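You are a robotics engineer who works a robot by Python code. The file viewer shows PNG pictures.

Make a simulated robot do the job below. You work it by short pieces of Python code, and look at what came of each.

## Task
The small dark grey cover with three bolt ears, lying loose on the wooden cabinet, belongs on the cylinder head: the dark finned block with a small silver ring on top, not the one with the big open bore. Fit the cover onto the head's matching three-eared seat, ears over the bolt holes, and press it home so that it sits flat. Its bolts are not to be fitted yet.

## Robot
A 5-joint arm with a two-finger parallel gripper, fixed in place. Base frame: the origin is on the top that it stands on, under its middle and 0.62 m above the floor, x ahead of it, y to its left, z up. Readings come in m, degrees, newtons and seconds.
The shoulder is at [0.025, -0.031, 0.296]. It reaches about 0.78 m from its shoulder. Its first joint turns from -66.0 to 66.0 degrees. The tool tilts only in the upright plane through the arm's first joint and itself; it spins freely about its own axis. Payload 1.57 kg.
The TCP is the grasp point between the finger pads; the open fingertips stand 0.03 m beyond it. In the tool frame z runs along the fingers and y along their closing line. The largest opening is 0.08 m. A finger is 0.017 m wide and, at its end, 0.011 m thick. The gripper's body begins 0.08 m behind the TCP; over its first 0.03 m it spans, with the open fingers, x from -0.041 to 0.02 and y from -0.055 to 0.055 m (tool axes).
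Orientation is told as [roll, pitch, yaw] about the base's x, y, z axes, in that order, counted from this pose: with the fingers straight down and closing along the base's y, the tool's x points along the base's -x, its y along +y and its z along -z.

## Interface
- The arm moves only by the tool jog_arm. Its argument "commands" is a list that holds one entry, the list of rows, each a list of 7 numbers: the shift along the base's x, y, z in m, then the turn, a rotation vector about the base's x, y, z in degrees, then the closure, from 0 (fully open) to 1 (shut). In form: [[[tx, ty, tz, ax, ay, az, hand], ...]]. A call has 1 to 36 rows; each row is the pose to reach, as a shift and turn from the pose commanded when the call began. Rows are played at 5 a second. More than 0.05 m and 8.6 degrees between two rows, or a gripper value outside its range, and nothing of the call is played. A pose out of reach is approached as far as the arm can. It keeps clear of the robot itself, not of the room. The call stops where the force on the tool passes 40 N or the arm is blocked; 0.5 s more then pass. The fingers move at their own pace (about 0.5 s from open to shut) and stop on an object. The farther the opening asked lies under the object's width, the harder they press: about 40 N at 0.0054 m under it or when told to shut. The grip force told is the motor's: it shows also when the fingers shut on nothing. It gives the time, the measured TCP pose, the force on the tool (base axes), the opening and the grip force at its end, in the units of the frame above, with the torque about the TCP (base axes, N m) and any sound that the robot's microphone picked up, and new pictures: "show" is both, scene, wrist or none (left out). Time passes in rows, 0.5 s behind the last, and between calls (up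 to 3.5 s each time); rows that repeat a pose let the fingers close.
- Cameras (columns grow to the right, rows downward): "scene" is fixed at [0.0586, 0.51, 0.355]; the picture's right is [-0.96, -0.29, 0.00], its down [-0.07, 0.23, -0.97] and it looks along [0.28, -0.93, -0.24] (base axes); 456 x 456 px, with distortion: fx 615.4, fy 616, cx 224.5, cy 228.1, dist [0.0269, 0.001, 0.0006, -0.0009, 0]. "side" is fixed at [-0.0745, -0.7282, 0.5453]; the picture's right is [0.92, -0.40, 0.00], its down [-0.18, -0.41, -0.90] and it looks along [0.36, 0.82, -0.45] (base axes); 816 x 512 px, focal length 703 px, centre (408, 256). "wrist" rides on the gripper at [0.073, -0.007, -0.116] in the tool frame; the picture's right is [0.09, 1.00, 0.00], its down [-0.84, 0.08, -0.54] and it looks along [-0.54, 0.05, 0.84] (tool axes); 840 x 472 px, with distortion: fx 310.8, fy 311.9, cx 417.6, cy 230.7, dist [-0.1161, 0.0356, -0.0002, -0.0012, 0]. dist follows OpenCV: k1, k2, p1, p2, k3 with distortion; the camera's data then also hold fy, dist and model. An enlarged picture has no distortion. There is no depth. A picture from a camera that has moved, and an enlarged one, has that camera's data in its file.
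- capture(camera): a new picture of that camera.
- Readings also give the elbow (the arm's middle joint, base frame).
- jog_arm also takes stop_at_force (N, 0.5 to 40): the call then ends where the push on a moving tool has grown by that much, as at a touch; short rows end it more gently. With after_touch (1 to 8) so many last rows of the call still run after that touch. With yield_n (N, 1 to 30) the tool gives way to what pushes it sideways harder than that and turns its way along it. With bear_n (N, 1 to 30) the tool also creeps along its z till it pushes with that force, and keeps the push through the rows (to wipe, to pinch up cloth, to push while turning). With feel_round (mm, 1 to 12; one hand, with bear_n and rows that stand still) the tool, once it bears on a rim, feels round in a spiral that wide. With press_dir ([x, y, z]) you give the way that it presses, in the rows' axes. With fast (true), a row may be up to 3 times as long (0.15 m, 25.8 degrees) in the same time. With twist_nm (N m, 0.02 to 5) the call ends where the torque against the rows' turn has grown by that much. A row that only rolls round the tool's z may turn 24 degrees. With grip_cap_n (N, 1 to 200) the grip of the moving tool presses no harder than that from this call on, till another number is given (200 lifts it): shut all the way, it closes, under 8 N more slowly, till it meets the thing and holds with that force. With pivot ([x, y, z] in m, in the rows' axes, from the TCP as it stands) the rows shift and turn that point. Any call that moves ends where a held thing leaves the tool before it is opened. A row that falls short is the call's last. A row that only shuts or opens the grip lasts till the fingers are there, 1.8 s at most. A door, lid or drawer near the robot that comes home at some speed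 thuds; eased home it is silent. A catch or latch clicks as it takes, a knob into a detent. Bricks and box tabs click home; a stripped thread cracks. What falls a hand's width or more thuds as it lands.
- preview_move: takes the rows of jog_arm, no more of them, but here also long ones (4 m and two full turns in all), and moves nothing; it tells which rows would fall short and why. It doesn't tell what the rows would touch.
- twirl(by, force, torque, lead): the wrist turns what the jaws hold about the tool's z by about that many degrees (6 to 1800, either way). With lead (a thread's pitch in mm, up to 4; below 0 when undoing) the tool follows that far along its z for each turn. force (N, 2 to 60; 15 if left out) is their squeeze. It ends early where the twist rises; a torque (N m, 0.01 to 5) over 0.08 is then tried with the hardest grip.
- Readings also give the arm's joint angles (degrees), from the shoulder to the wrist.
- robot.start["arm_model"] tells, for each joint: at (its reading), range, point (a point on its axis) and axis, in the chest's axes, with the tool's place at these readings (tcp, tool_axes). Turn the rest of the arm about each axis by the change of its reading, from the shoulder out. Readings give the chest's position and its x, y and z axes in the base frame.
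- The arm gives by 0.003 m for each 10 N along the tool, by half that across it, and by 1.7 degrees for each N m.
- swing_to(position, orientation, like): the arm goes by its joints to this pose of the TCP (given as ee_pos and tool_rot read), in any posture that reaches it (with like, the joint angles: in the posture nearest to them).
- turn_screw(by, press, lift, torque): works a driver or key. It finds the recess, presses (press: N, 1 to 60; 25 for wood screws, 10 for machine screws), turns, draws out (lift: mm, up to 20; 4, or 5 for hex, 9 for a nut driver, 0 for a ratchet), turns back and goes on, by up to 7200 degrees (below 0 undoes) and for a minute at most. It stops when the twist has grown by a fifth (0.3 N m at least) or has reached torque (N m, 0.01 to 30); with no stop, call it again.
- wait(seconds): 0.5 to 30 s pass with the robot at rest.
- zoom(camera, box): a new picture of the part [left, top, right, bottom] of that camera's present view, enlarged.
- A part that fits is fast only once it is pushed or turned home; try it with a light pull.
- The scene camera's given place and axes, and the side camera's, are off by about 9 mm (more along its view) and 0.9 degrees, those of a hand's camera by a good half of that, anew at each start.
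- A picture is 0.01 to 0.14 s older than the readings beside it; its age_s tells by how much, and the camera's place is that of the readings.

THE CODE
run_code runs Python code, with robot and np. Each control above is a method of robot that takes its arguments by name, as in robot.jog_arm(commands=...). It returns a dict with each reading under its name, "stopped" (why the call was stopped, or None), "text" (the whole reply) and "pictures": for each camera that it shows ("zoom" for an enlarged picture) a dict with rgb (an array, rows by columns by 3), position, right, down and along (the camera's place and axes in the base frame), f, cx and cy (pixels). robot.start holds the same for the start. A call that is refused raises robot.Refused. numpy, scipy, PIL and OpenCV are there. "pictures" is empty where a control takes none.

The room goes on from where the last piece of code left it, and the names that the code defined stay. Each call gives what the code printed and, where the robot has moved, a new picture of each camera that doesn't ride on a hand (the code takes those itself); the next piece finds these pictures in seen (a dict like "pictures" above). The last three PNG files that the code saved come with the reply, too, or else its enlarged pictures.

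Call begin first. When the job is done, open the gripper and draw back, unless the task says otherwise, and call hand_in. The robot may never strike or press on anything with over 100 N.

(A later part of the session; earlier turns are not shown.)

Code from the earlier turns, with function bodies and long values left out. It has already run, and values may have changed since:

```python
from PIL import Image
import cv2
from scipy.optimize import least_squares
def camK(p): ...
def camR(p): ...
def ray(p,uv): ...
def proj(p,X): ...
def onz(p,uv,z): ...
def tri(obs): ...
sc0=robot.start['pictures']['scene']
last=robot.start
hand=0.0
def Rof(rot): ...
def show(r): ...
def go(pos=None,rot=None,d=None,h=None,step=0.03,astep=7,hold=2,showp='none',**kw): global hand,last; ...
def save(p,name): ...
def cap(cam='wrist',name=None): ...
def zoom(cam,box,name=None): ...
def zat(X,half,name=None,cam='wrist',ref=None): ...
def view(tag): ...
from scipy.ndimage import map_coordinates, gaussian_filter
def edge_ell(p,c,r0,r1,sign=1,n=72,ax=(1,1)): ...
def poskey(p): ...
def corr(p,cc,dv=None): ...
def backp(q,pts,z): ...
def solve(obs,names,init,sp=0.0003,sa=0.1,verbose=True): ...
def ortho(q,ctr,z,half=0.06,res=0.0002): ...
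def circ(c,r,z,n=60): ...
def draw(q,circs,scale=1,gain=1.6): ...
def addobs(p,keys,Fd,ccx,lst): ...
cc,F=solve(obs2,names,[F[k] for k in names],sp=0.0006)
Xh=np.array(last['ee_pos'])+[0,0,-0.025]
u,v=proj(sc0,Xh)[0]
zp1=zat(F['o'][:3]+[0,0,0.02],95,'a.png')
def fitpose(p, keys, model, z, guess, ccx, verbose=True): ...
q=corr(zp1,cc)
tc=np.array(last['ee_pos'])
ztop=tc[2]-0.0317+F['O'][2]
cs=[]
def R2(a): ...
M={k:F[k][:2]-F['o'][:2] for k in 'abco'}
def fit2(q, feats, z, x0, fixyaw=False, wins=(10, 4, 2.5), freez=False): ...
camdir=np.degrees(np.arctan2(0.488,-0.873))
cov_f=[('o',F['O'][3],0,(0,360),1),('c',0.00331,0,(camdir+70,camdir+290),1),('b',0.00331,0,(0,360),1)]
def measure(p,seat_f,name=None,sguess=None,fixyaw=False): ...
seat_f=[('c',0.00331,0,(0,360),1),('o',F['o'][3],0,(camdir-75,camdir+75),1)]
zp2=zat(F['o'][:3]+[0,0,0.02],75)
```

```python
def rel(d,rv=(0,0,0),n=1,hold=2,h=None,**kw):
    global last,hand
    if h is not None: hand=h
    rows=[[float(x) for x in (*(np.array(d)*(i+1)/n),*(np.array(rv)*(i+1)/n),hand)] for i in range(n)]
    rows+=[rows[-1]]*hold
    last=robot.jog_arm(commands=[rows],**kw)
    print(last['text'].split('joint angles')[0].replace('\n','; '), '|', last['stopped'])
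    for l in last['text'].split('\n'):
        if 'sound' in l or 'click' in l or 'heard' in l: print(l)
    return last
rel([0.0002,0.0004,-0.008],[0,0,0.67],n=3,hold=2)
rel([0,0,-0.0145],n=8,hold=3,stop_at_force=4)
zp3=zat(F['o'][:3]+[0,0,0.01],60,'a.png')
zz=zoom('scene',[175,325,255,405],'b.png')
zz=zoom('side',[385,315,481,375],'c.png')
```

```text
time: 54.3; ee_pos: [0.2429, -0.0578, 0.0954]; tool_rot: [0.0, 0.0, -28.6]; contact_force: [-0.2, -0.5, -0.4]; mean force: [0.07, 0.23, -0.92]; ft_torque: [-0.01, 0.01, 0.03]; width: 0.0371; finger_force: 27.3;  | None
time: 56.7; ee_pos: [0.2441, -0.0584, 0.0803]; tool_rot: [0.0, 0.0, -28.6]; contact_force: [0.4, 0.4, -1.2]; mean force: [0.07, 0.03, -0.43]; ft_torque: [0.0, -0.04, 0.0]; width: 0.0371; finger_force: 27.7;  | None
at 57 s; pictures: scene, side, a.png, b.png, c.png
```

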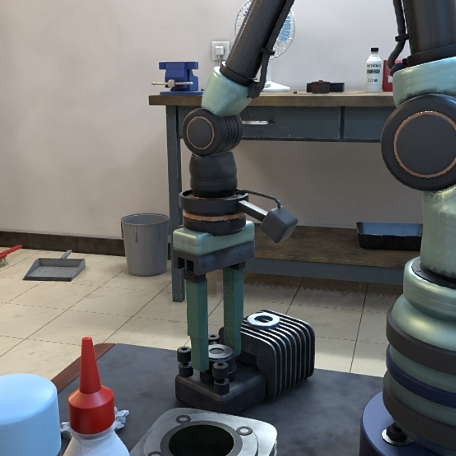

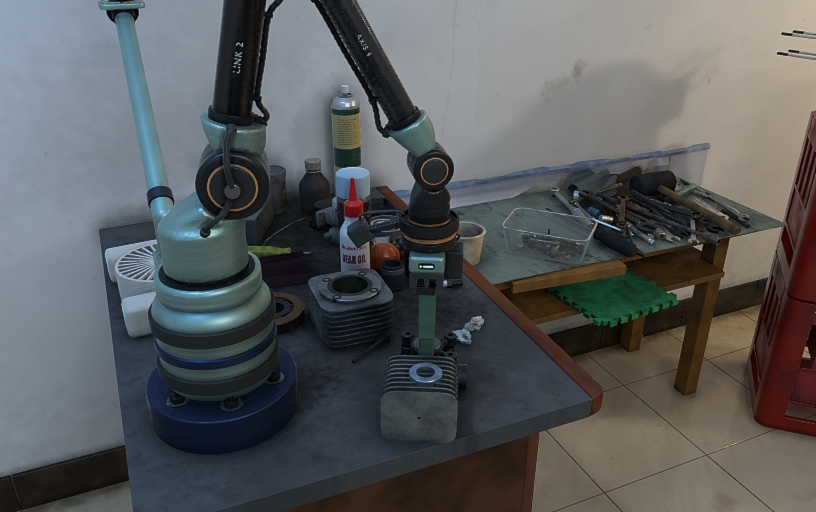

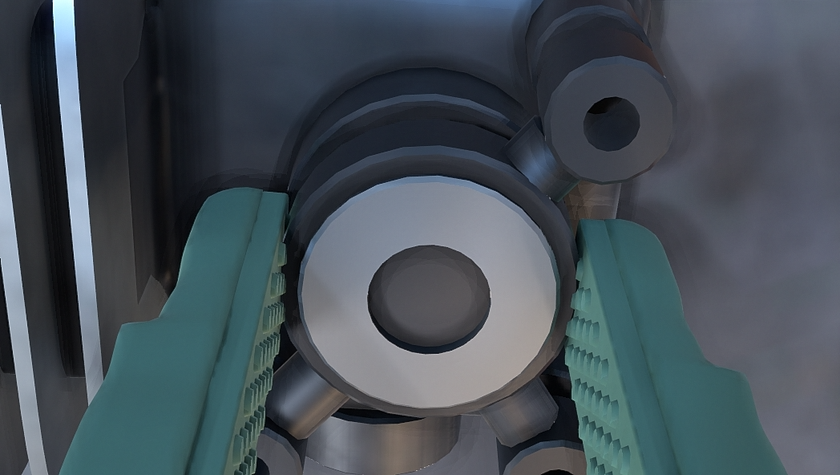

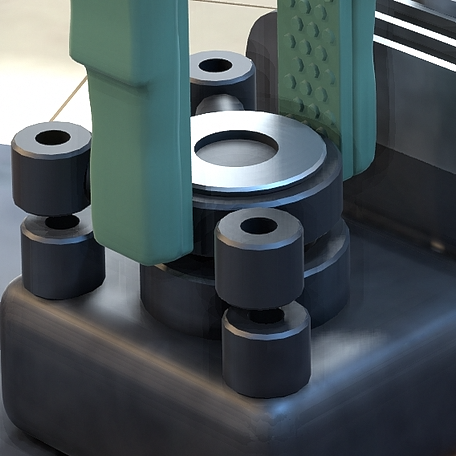

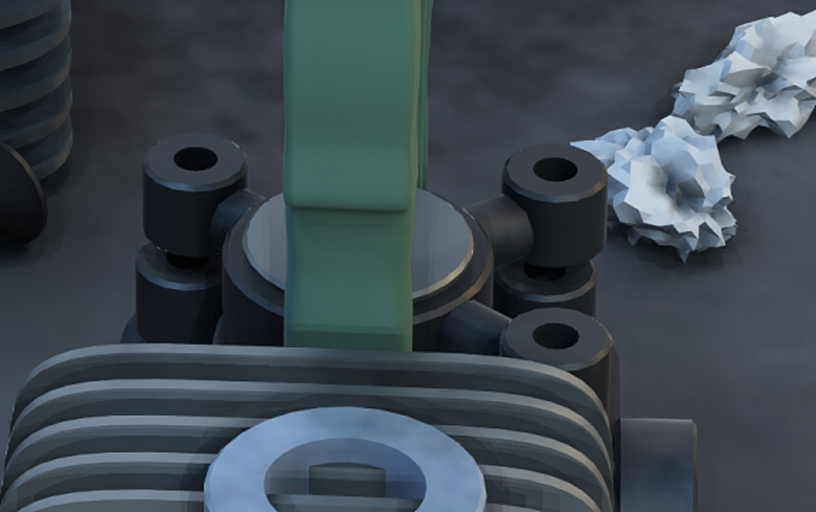

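```python
def look():
    a=zoom('scene',[175,325,255,405]); b=zoom('side',[385,315,481,375])
    save(a,'b.png'); save(b,'c.png'); return a,b
rel([-0.0013,-0.0001,-0.002],n=3,hold=3,stop_at_force=4)
zp4=zat(F['o'][:3]+[0,0,0.005],75,'a.png')
a,b=look()
```

```text
time: 58.3; ee_pos: [0.2432, -0.0584, 0.0786]; tool_rot: [0.0, 0.0, -28.6]; contact_force: [-0.5, 0.0, -0.6]; mean force: [0.16, 0.23, -0.35]; ft_torque: [0.0, 0.0, 0.05]; width: 0.0371; finger_force: 27.3;  | None
at 58 s; pictures: scene, side, a.png, b.png, c.png
```

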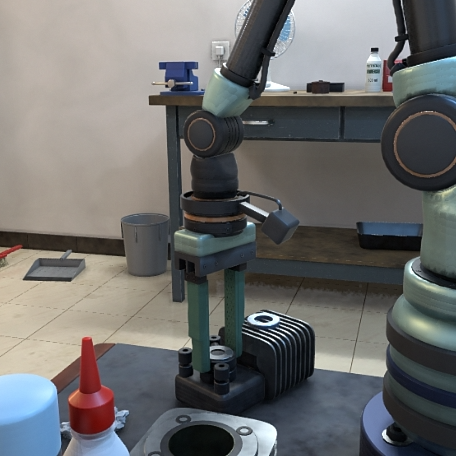

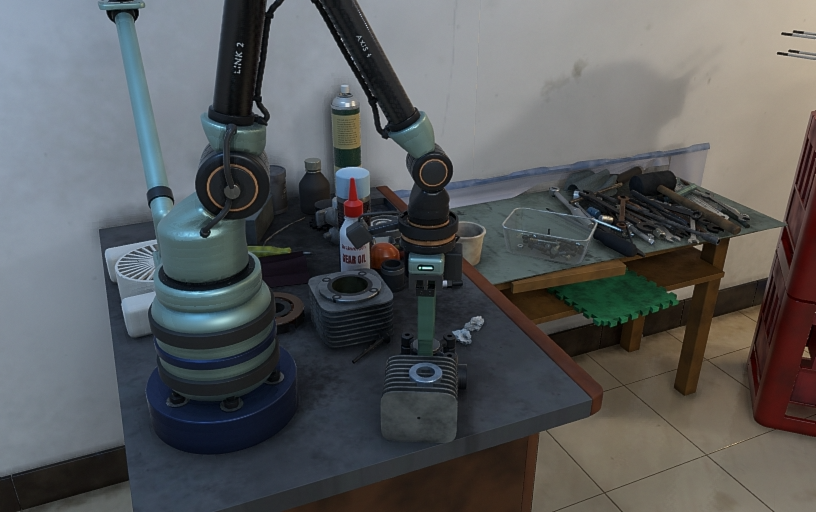

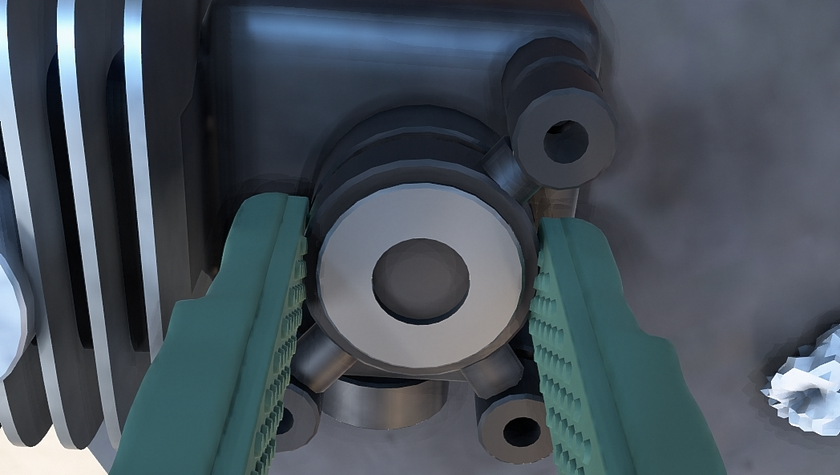

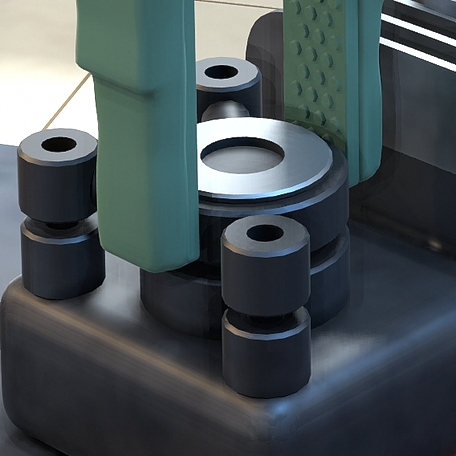

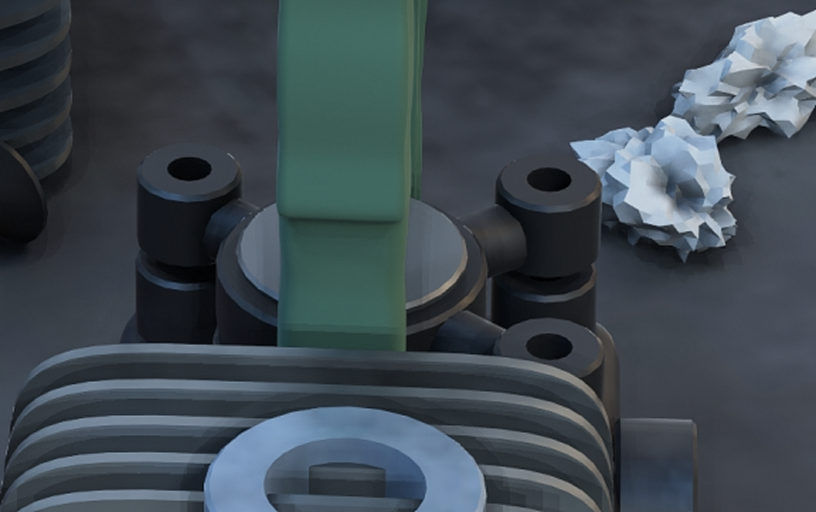

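```python
rel([-0.0003,0,-0.006],n=12,hold=0,stop_at_force=4)
r=robot.wait(seconds=0.6); print(r['ee_pos'],r['contact_force'],r['ft_torque'])
zp5=zat(F['o'][:3]+[0,0,0.005],75,'a.png')
a,b=look()
```

```text
time: 60.2; ee_pos: [0.2439, -0.0588, 0.077]; tool_rot: [0.0, 0.1, -28.6]; contact_force: [-0.7, 2.0, 1.5]; ft_torque: [0.07, -0.02, -0.01]; width: 0.0371; finger_force: 27.0;  | stopped in row 7: the force on the tool changed by as much as was asked; the commanded pose now lies on the row's line, as far along as the tool got
heard: snap
[0.2439, -0.0588, 0.077] [-1.3, 1.7, 1.6] [0.11, -0.05, 0.0]
at 61 s; pictures: scene, side, a.png, b.png, c.png
```

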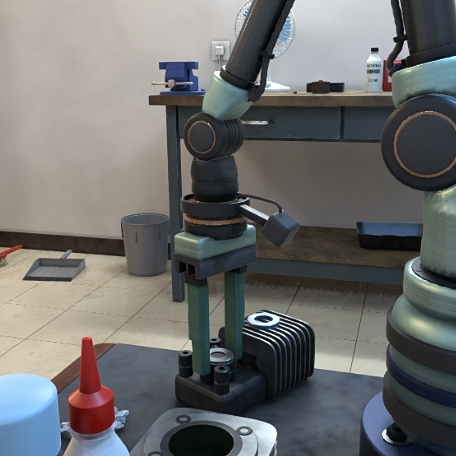

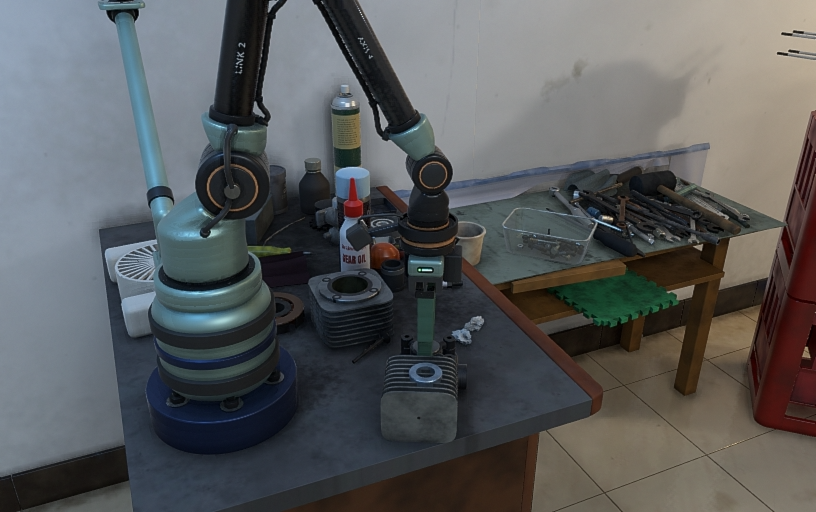

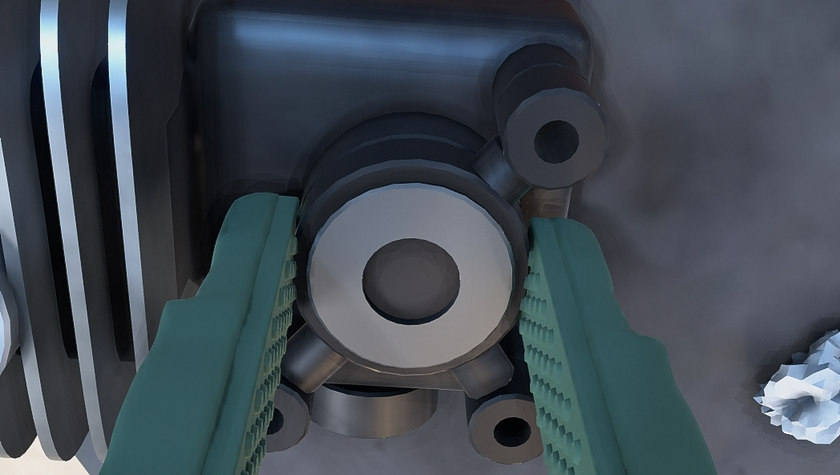

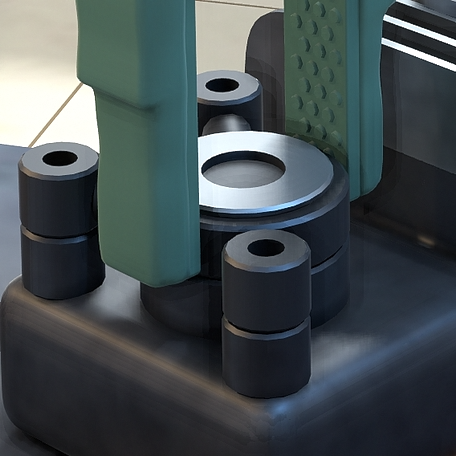

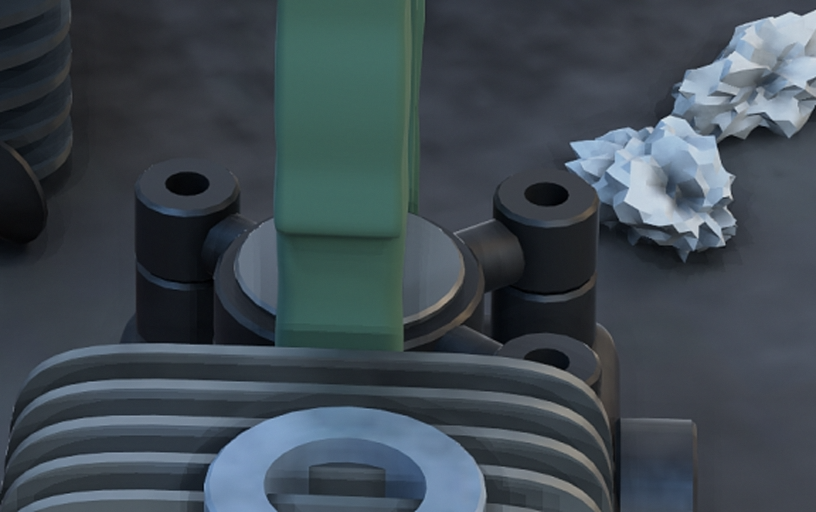

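```python
rel([0,0,-0.006],n=12,hold=0,stop_at_force=14)
r=robot.wait(seconds=1.0); print(r['text'].split('joint angles')[0].replace('\n','; '))
a,b=look(); save(a,'a.png')
fz=r['contact_force'][2]
# ease off, then a light pull
rel([0,0,max(0,fz)*0.0003],n=4,hold=3)
rel([0,0,0.0008],n=2,hold=4)
a2,b2=look()
print('diff',np.abs(a['rgb'].astype(int)-a2['rgb'])[220:400,215:320].mean())
```

```text
time: 63.4; ee_pos: [0.2438, -0.0587, 0.077]; tool_rot: [0.0, 0.0, -28.6]; contact_force: [-0.5, 0.0, 0.6]; ft_torque: [0.03, -0.03, -0.02]; width: 0.0371; finger_force: 28.1;  | stopped in row 11: the force on the tool changed by as much as was asked; the commanded pose now lies on the row's line, as far along as the tool got
time: 64.4; ee_pos: [0.2438, -0.0587, 0.077]; tool_rot: [0.0, 0.0, -28.6]; contact_force: [0.7, -0.4, 0.1]; mean force: [-0.05, -0.08, -0.06]; ft_torque: [0.05, -0.02, 0.01]; width: 0.0371; finger_force: 26.9; 
time: 66.1; ee_pos: [0.2438, -0.0587, 0.077]; tool_rot: [0.0, 0.0, -28.6]; contact_force: [0.3, 0.5, -0.3]; mean force: [-0.11, 0.11, 0.1]; ft_torque: [0.08, -0.02, -0.02]; width: 0.0371; finger_force: 27.1;  | None
time: 67.3; ee_pos: [0.2438, -0.0587, 0.077]; tool_rot: [0.0, 0.0, -28.6]; contact_force: [0.7, -0.5, -3.8]; mean force: [0.25, -0.29, -3.54]; ft_torque: [0.0, -0.04, 0.04]; width: 0.0371; finger_force: 27.6;  | None
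diff 0.9651146384479717
at 67 s; pictures: scene, side, a.png, b.png, c.png
```

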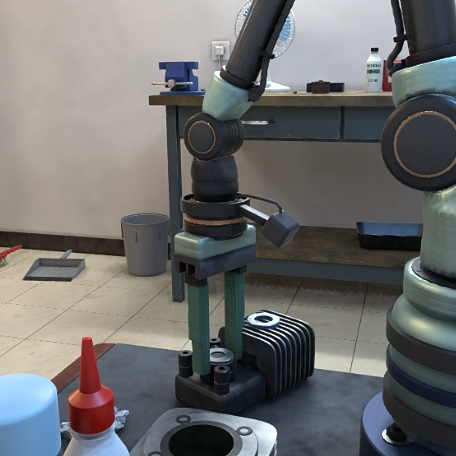

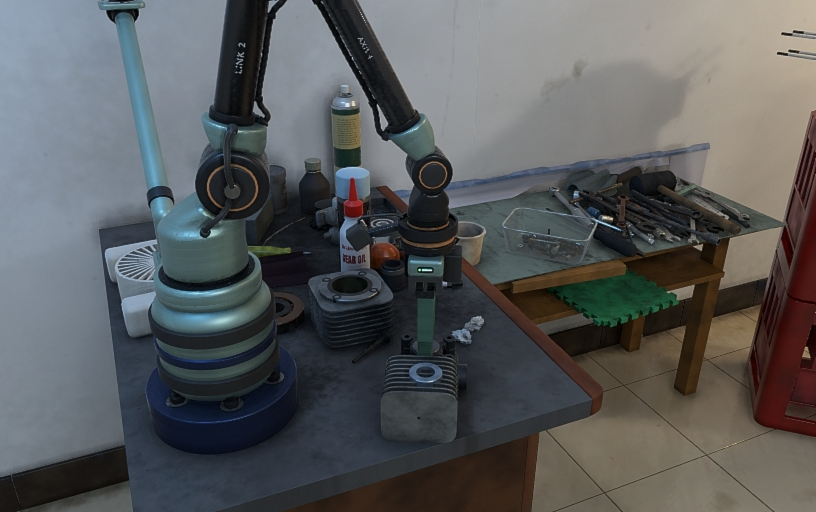

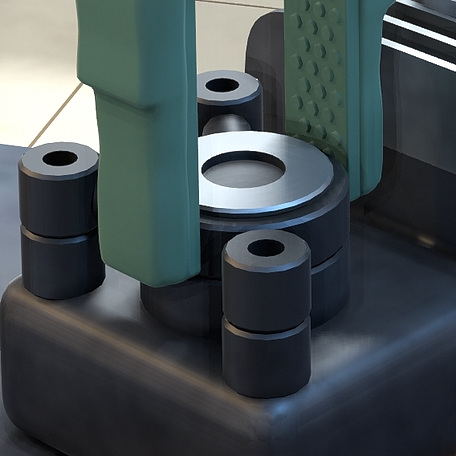

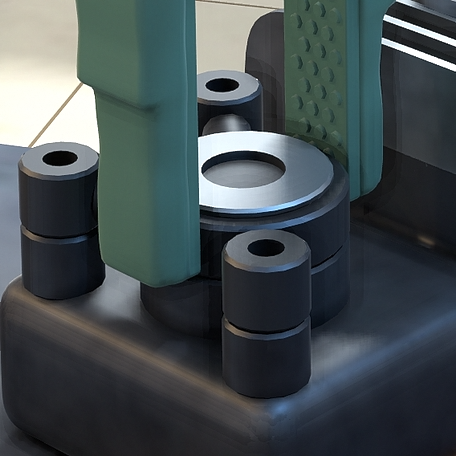

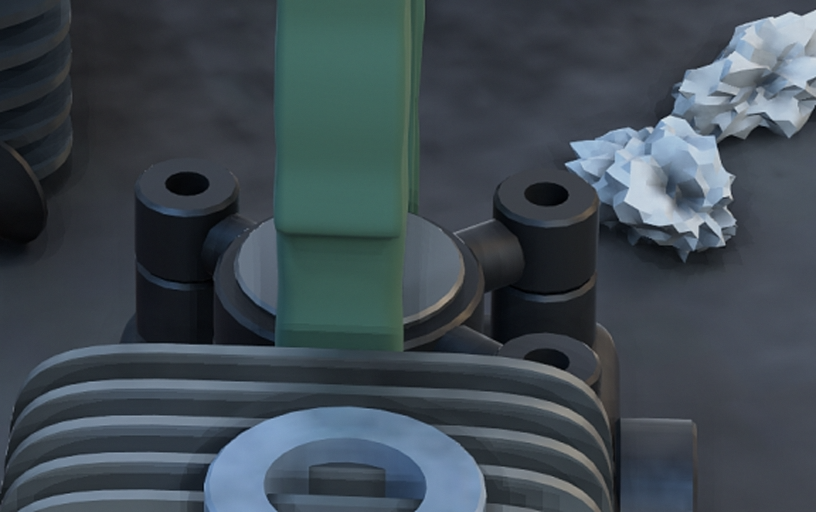

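```python
rel([0,0,-0.0052],n=8,hold=5)
rel([0,0,0.0044],n=6,hold=3)
rel([0,0,0],hold=5,h=0.43)
rel([0,0,0.06],n=12,hold=2,stop_at_force=6)
a,b=look()
zp6=zat(F['o'][:3]+[0,0,0.005],75,'a.png')
```

```text
time: 70.0; ee_pos: [0.2439, -0.0588, 0.077]; tool_rot: [0.0, 0.1, -28.4]; contact_force: [-2.4, 4.9, 13.3]; mean force: [-2.53, 5.62, 13.01]; ft_torque: [0.24, -0.05, -0.01]; width: 0.0371; finger_force: 27.6;  | None
time: 71.9; ee_pos: [0.2439, -0.0588, 0.077]; tool_rot: [-0.1, -0.1, -28.5]; contact_force: [0.8, -0.4, -3.1]; mean force: [0.43, 0.27, -2.67]; ft_torque: [0.06, -0.03, -0.01]; width: 0.0371; finger_force: 27.4;  | None
time: 73.9; ee_pos: [0.243, -0.0576, 0.0772]; tool_rot: [-0.1, -0.1, -28.5]; contact_force: [-1.2, 0.4, -0.8]; mean force: [0.06, 0.17, -0.33]; ft_torque: [0.02, -0.02, 0.02]; width: 0.0452; finger_force: 0.1;  | None
time: 76.8; ee_pos: [0.2424, -0.0587, 0.1373]; tool_rot: [-0.1, -0.1, -28.5]; contact_force: [0.0, 0.1, -0.2]; mean force: [0.21, 0.11, 0.44]; ft_torque: [0.02, 0.03, 0.01]; width: 0.0452; finger_force: 0.0;  | None
at 77 s; pictures: scene, side, b.png, c.png, a.png
```

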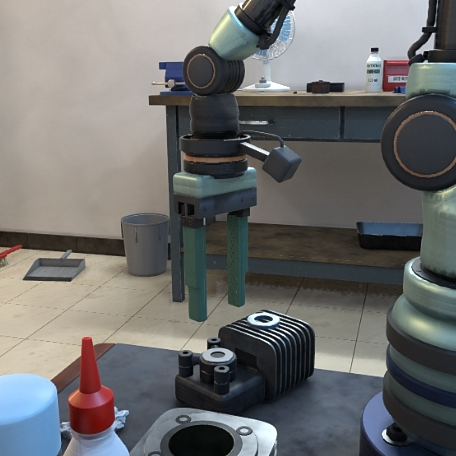

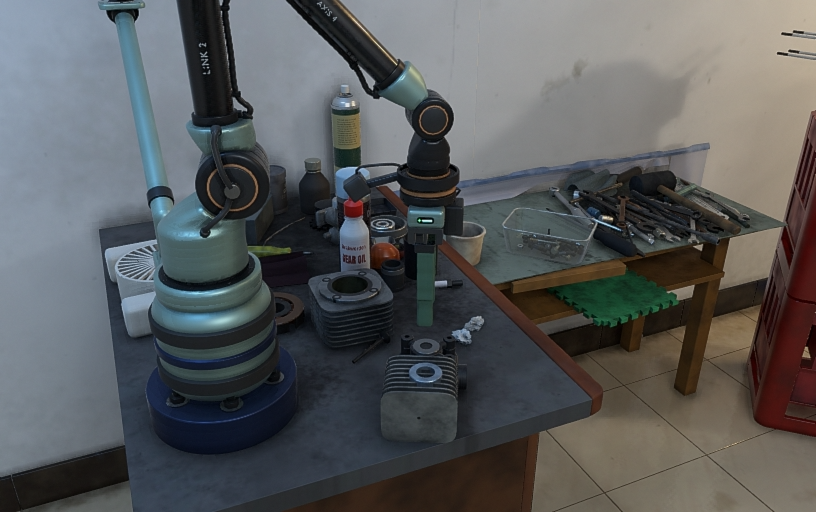

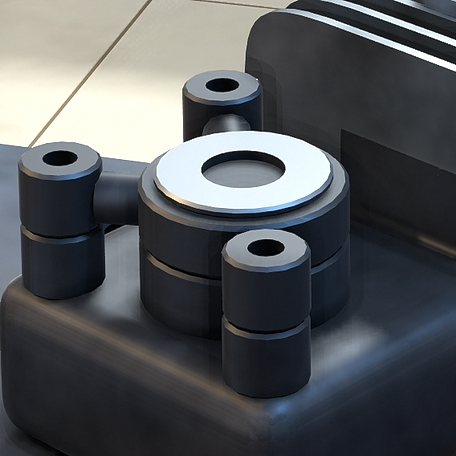

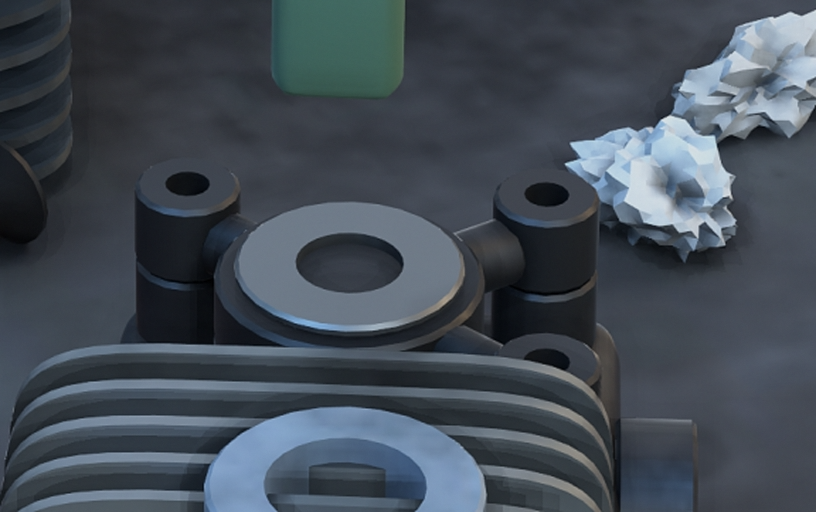

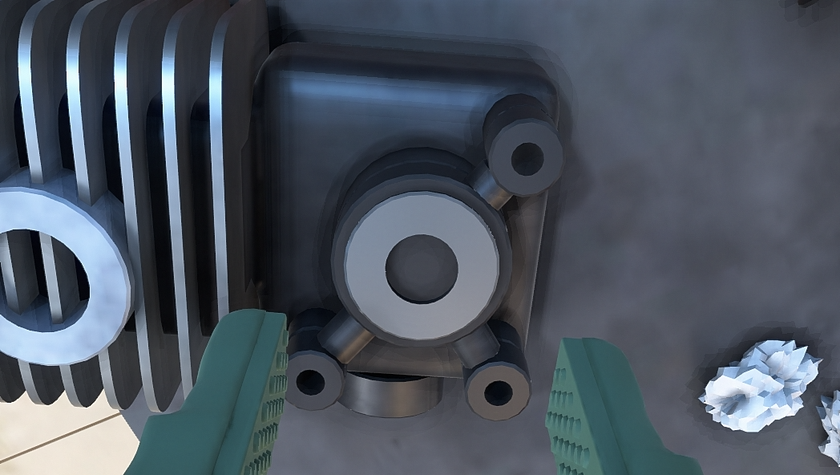

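```python
go([0.30,-0.07,0.19],[0,0,0],h=0.0,hold=3)
zf=zat(F['o'][:3]+[0,0,0.012],55,'a.png')
Ff={k:np.array([*F[k.lower()][:2],F['o'][2]+0.0125,F[k][3]]) for k in 'ABCO'}
q=corr(zf,cc)
x,rr,_=fit2(q,[('o',F['O'][3],0,(0,360),1)]+[(k,0.00331,0,(0,360),1) for k in 'abc'],F['o'][2]+0.0125,[*F['o'][:2],0],freez=True)
print('cover vs seat mm,deg',(x[:2]-F['o'][:2])*1000,x[2],x[3]*1000,rr)
go([0.30,-0.20,0.32],[0,0,0],hold=3)
a,b=look()
```

```text
{'stopped': None, 'ee_pos': [0.3002, -0.0709, 0.1892], 'tool_rot': [-0.1, 0.2, -0.2], 'contact_force': [-0.1, 0.6, -0.3], 'ft_torque': [0.0, -0.04, 0.0], 'width': 0.0802, 'finger_force': 0.1}
cover vs seat mm,deg [0.1077 0.9278] 0.2672473500443314 0.9150869630465033 0.22934916253699494
{'stopped': None, 'ee_pos': [0.2996, -0.1991, 0.3214], 'tool_rot': [0.0, 0.1, -0.3], 'contact_force': [-0.5, 0.2, 0.2], 'ft_torque': [-0.03, -0.02, 0.01], 'width': 0.0802, 'finger_force': 0.0}
at 81 s; pictures: scene, side, a.png, b.png, c.png
```

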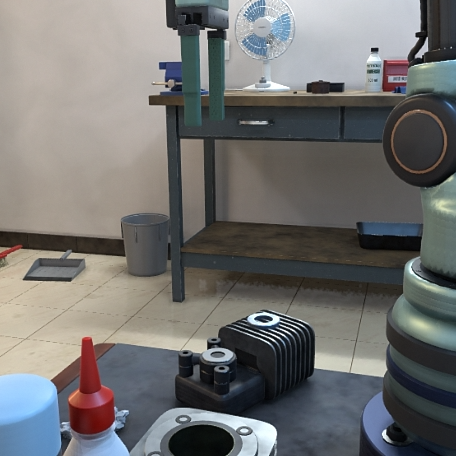

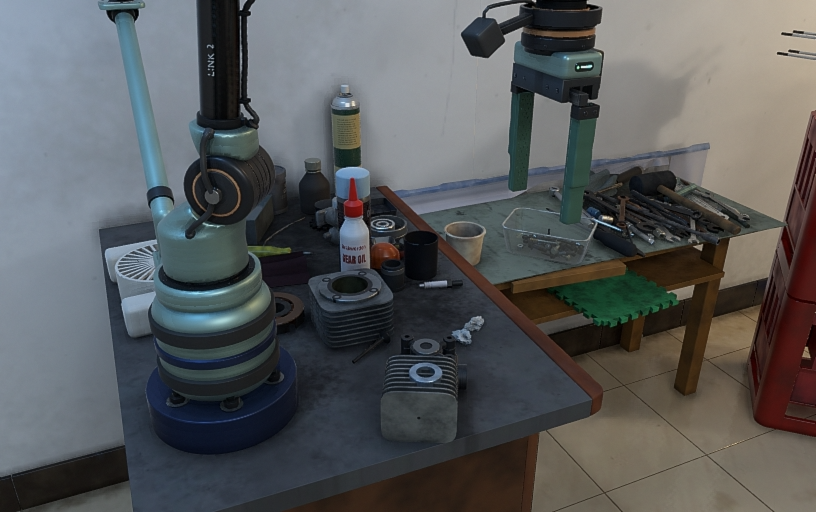

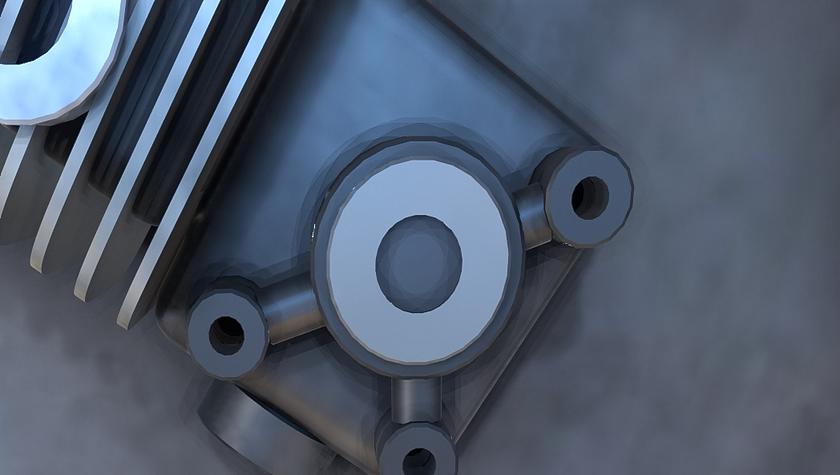

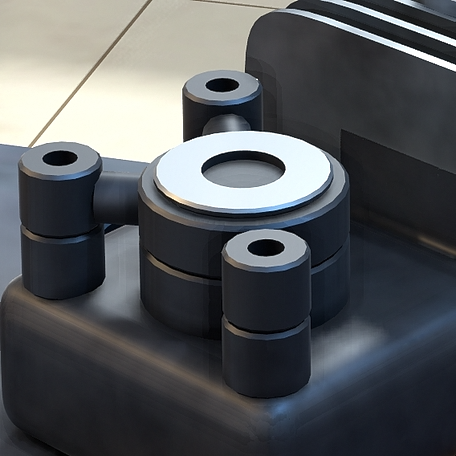

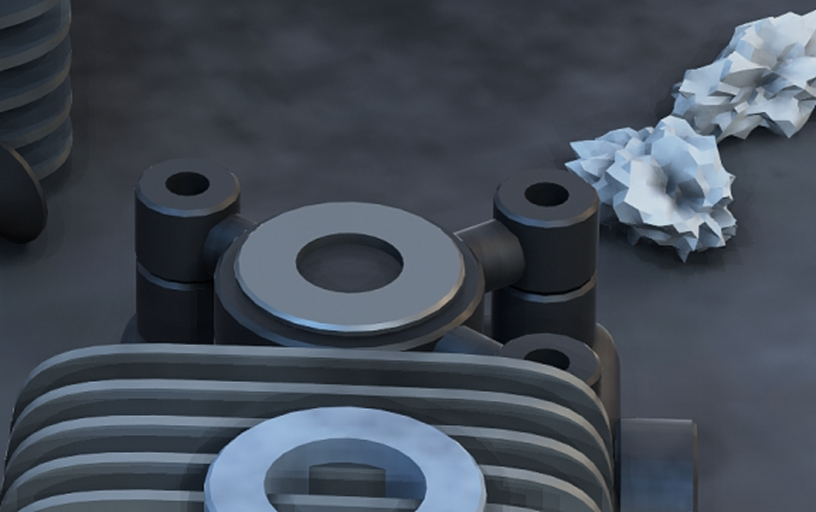

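Request:
hand_in()

```text
Handed in.
```

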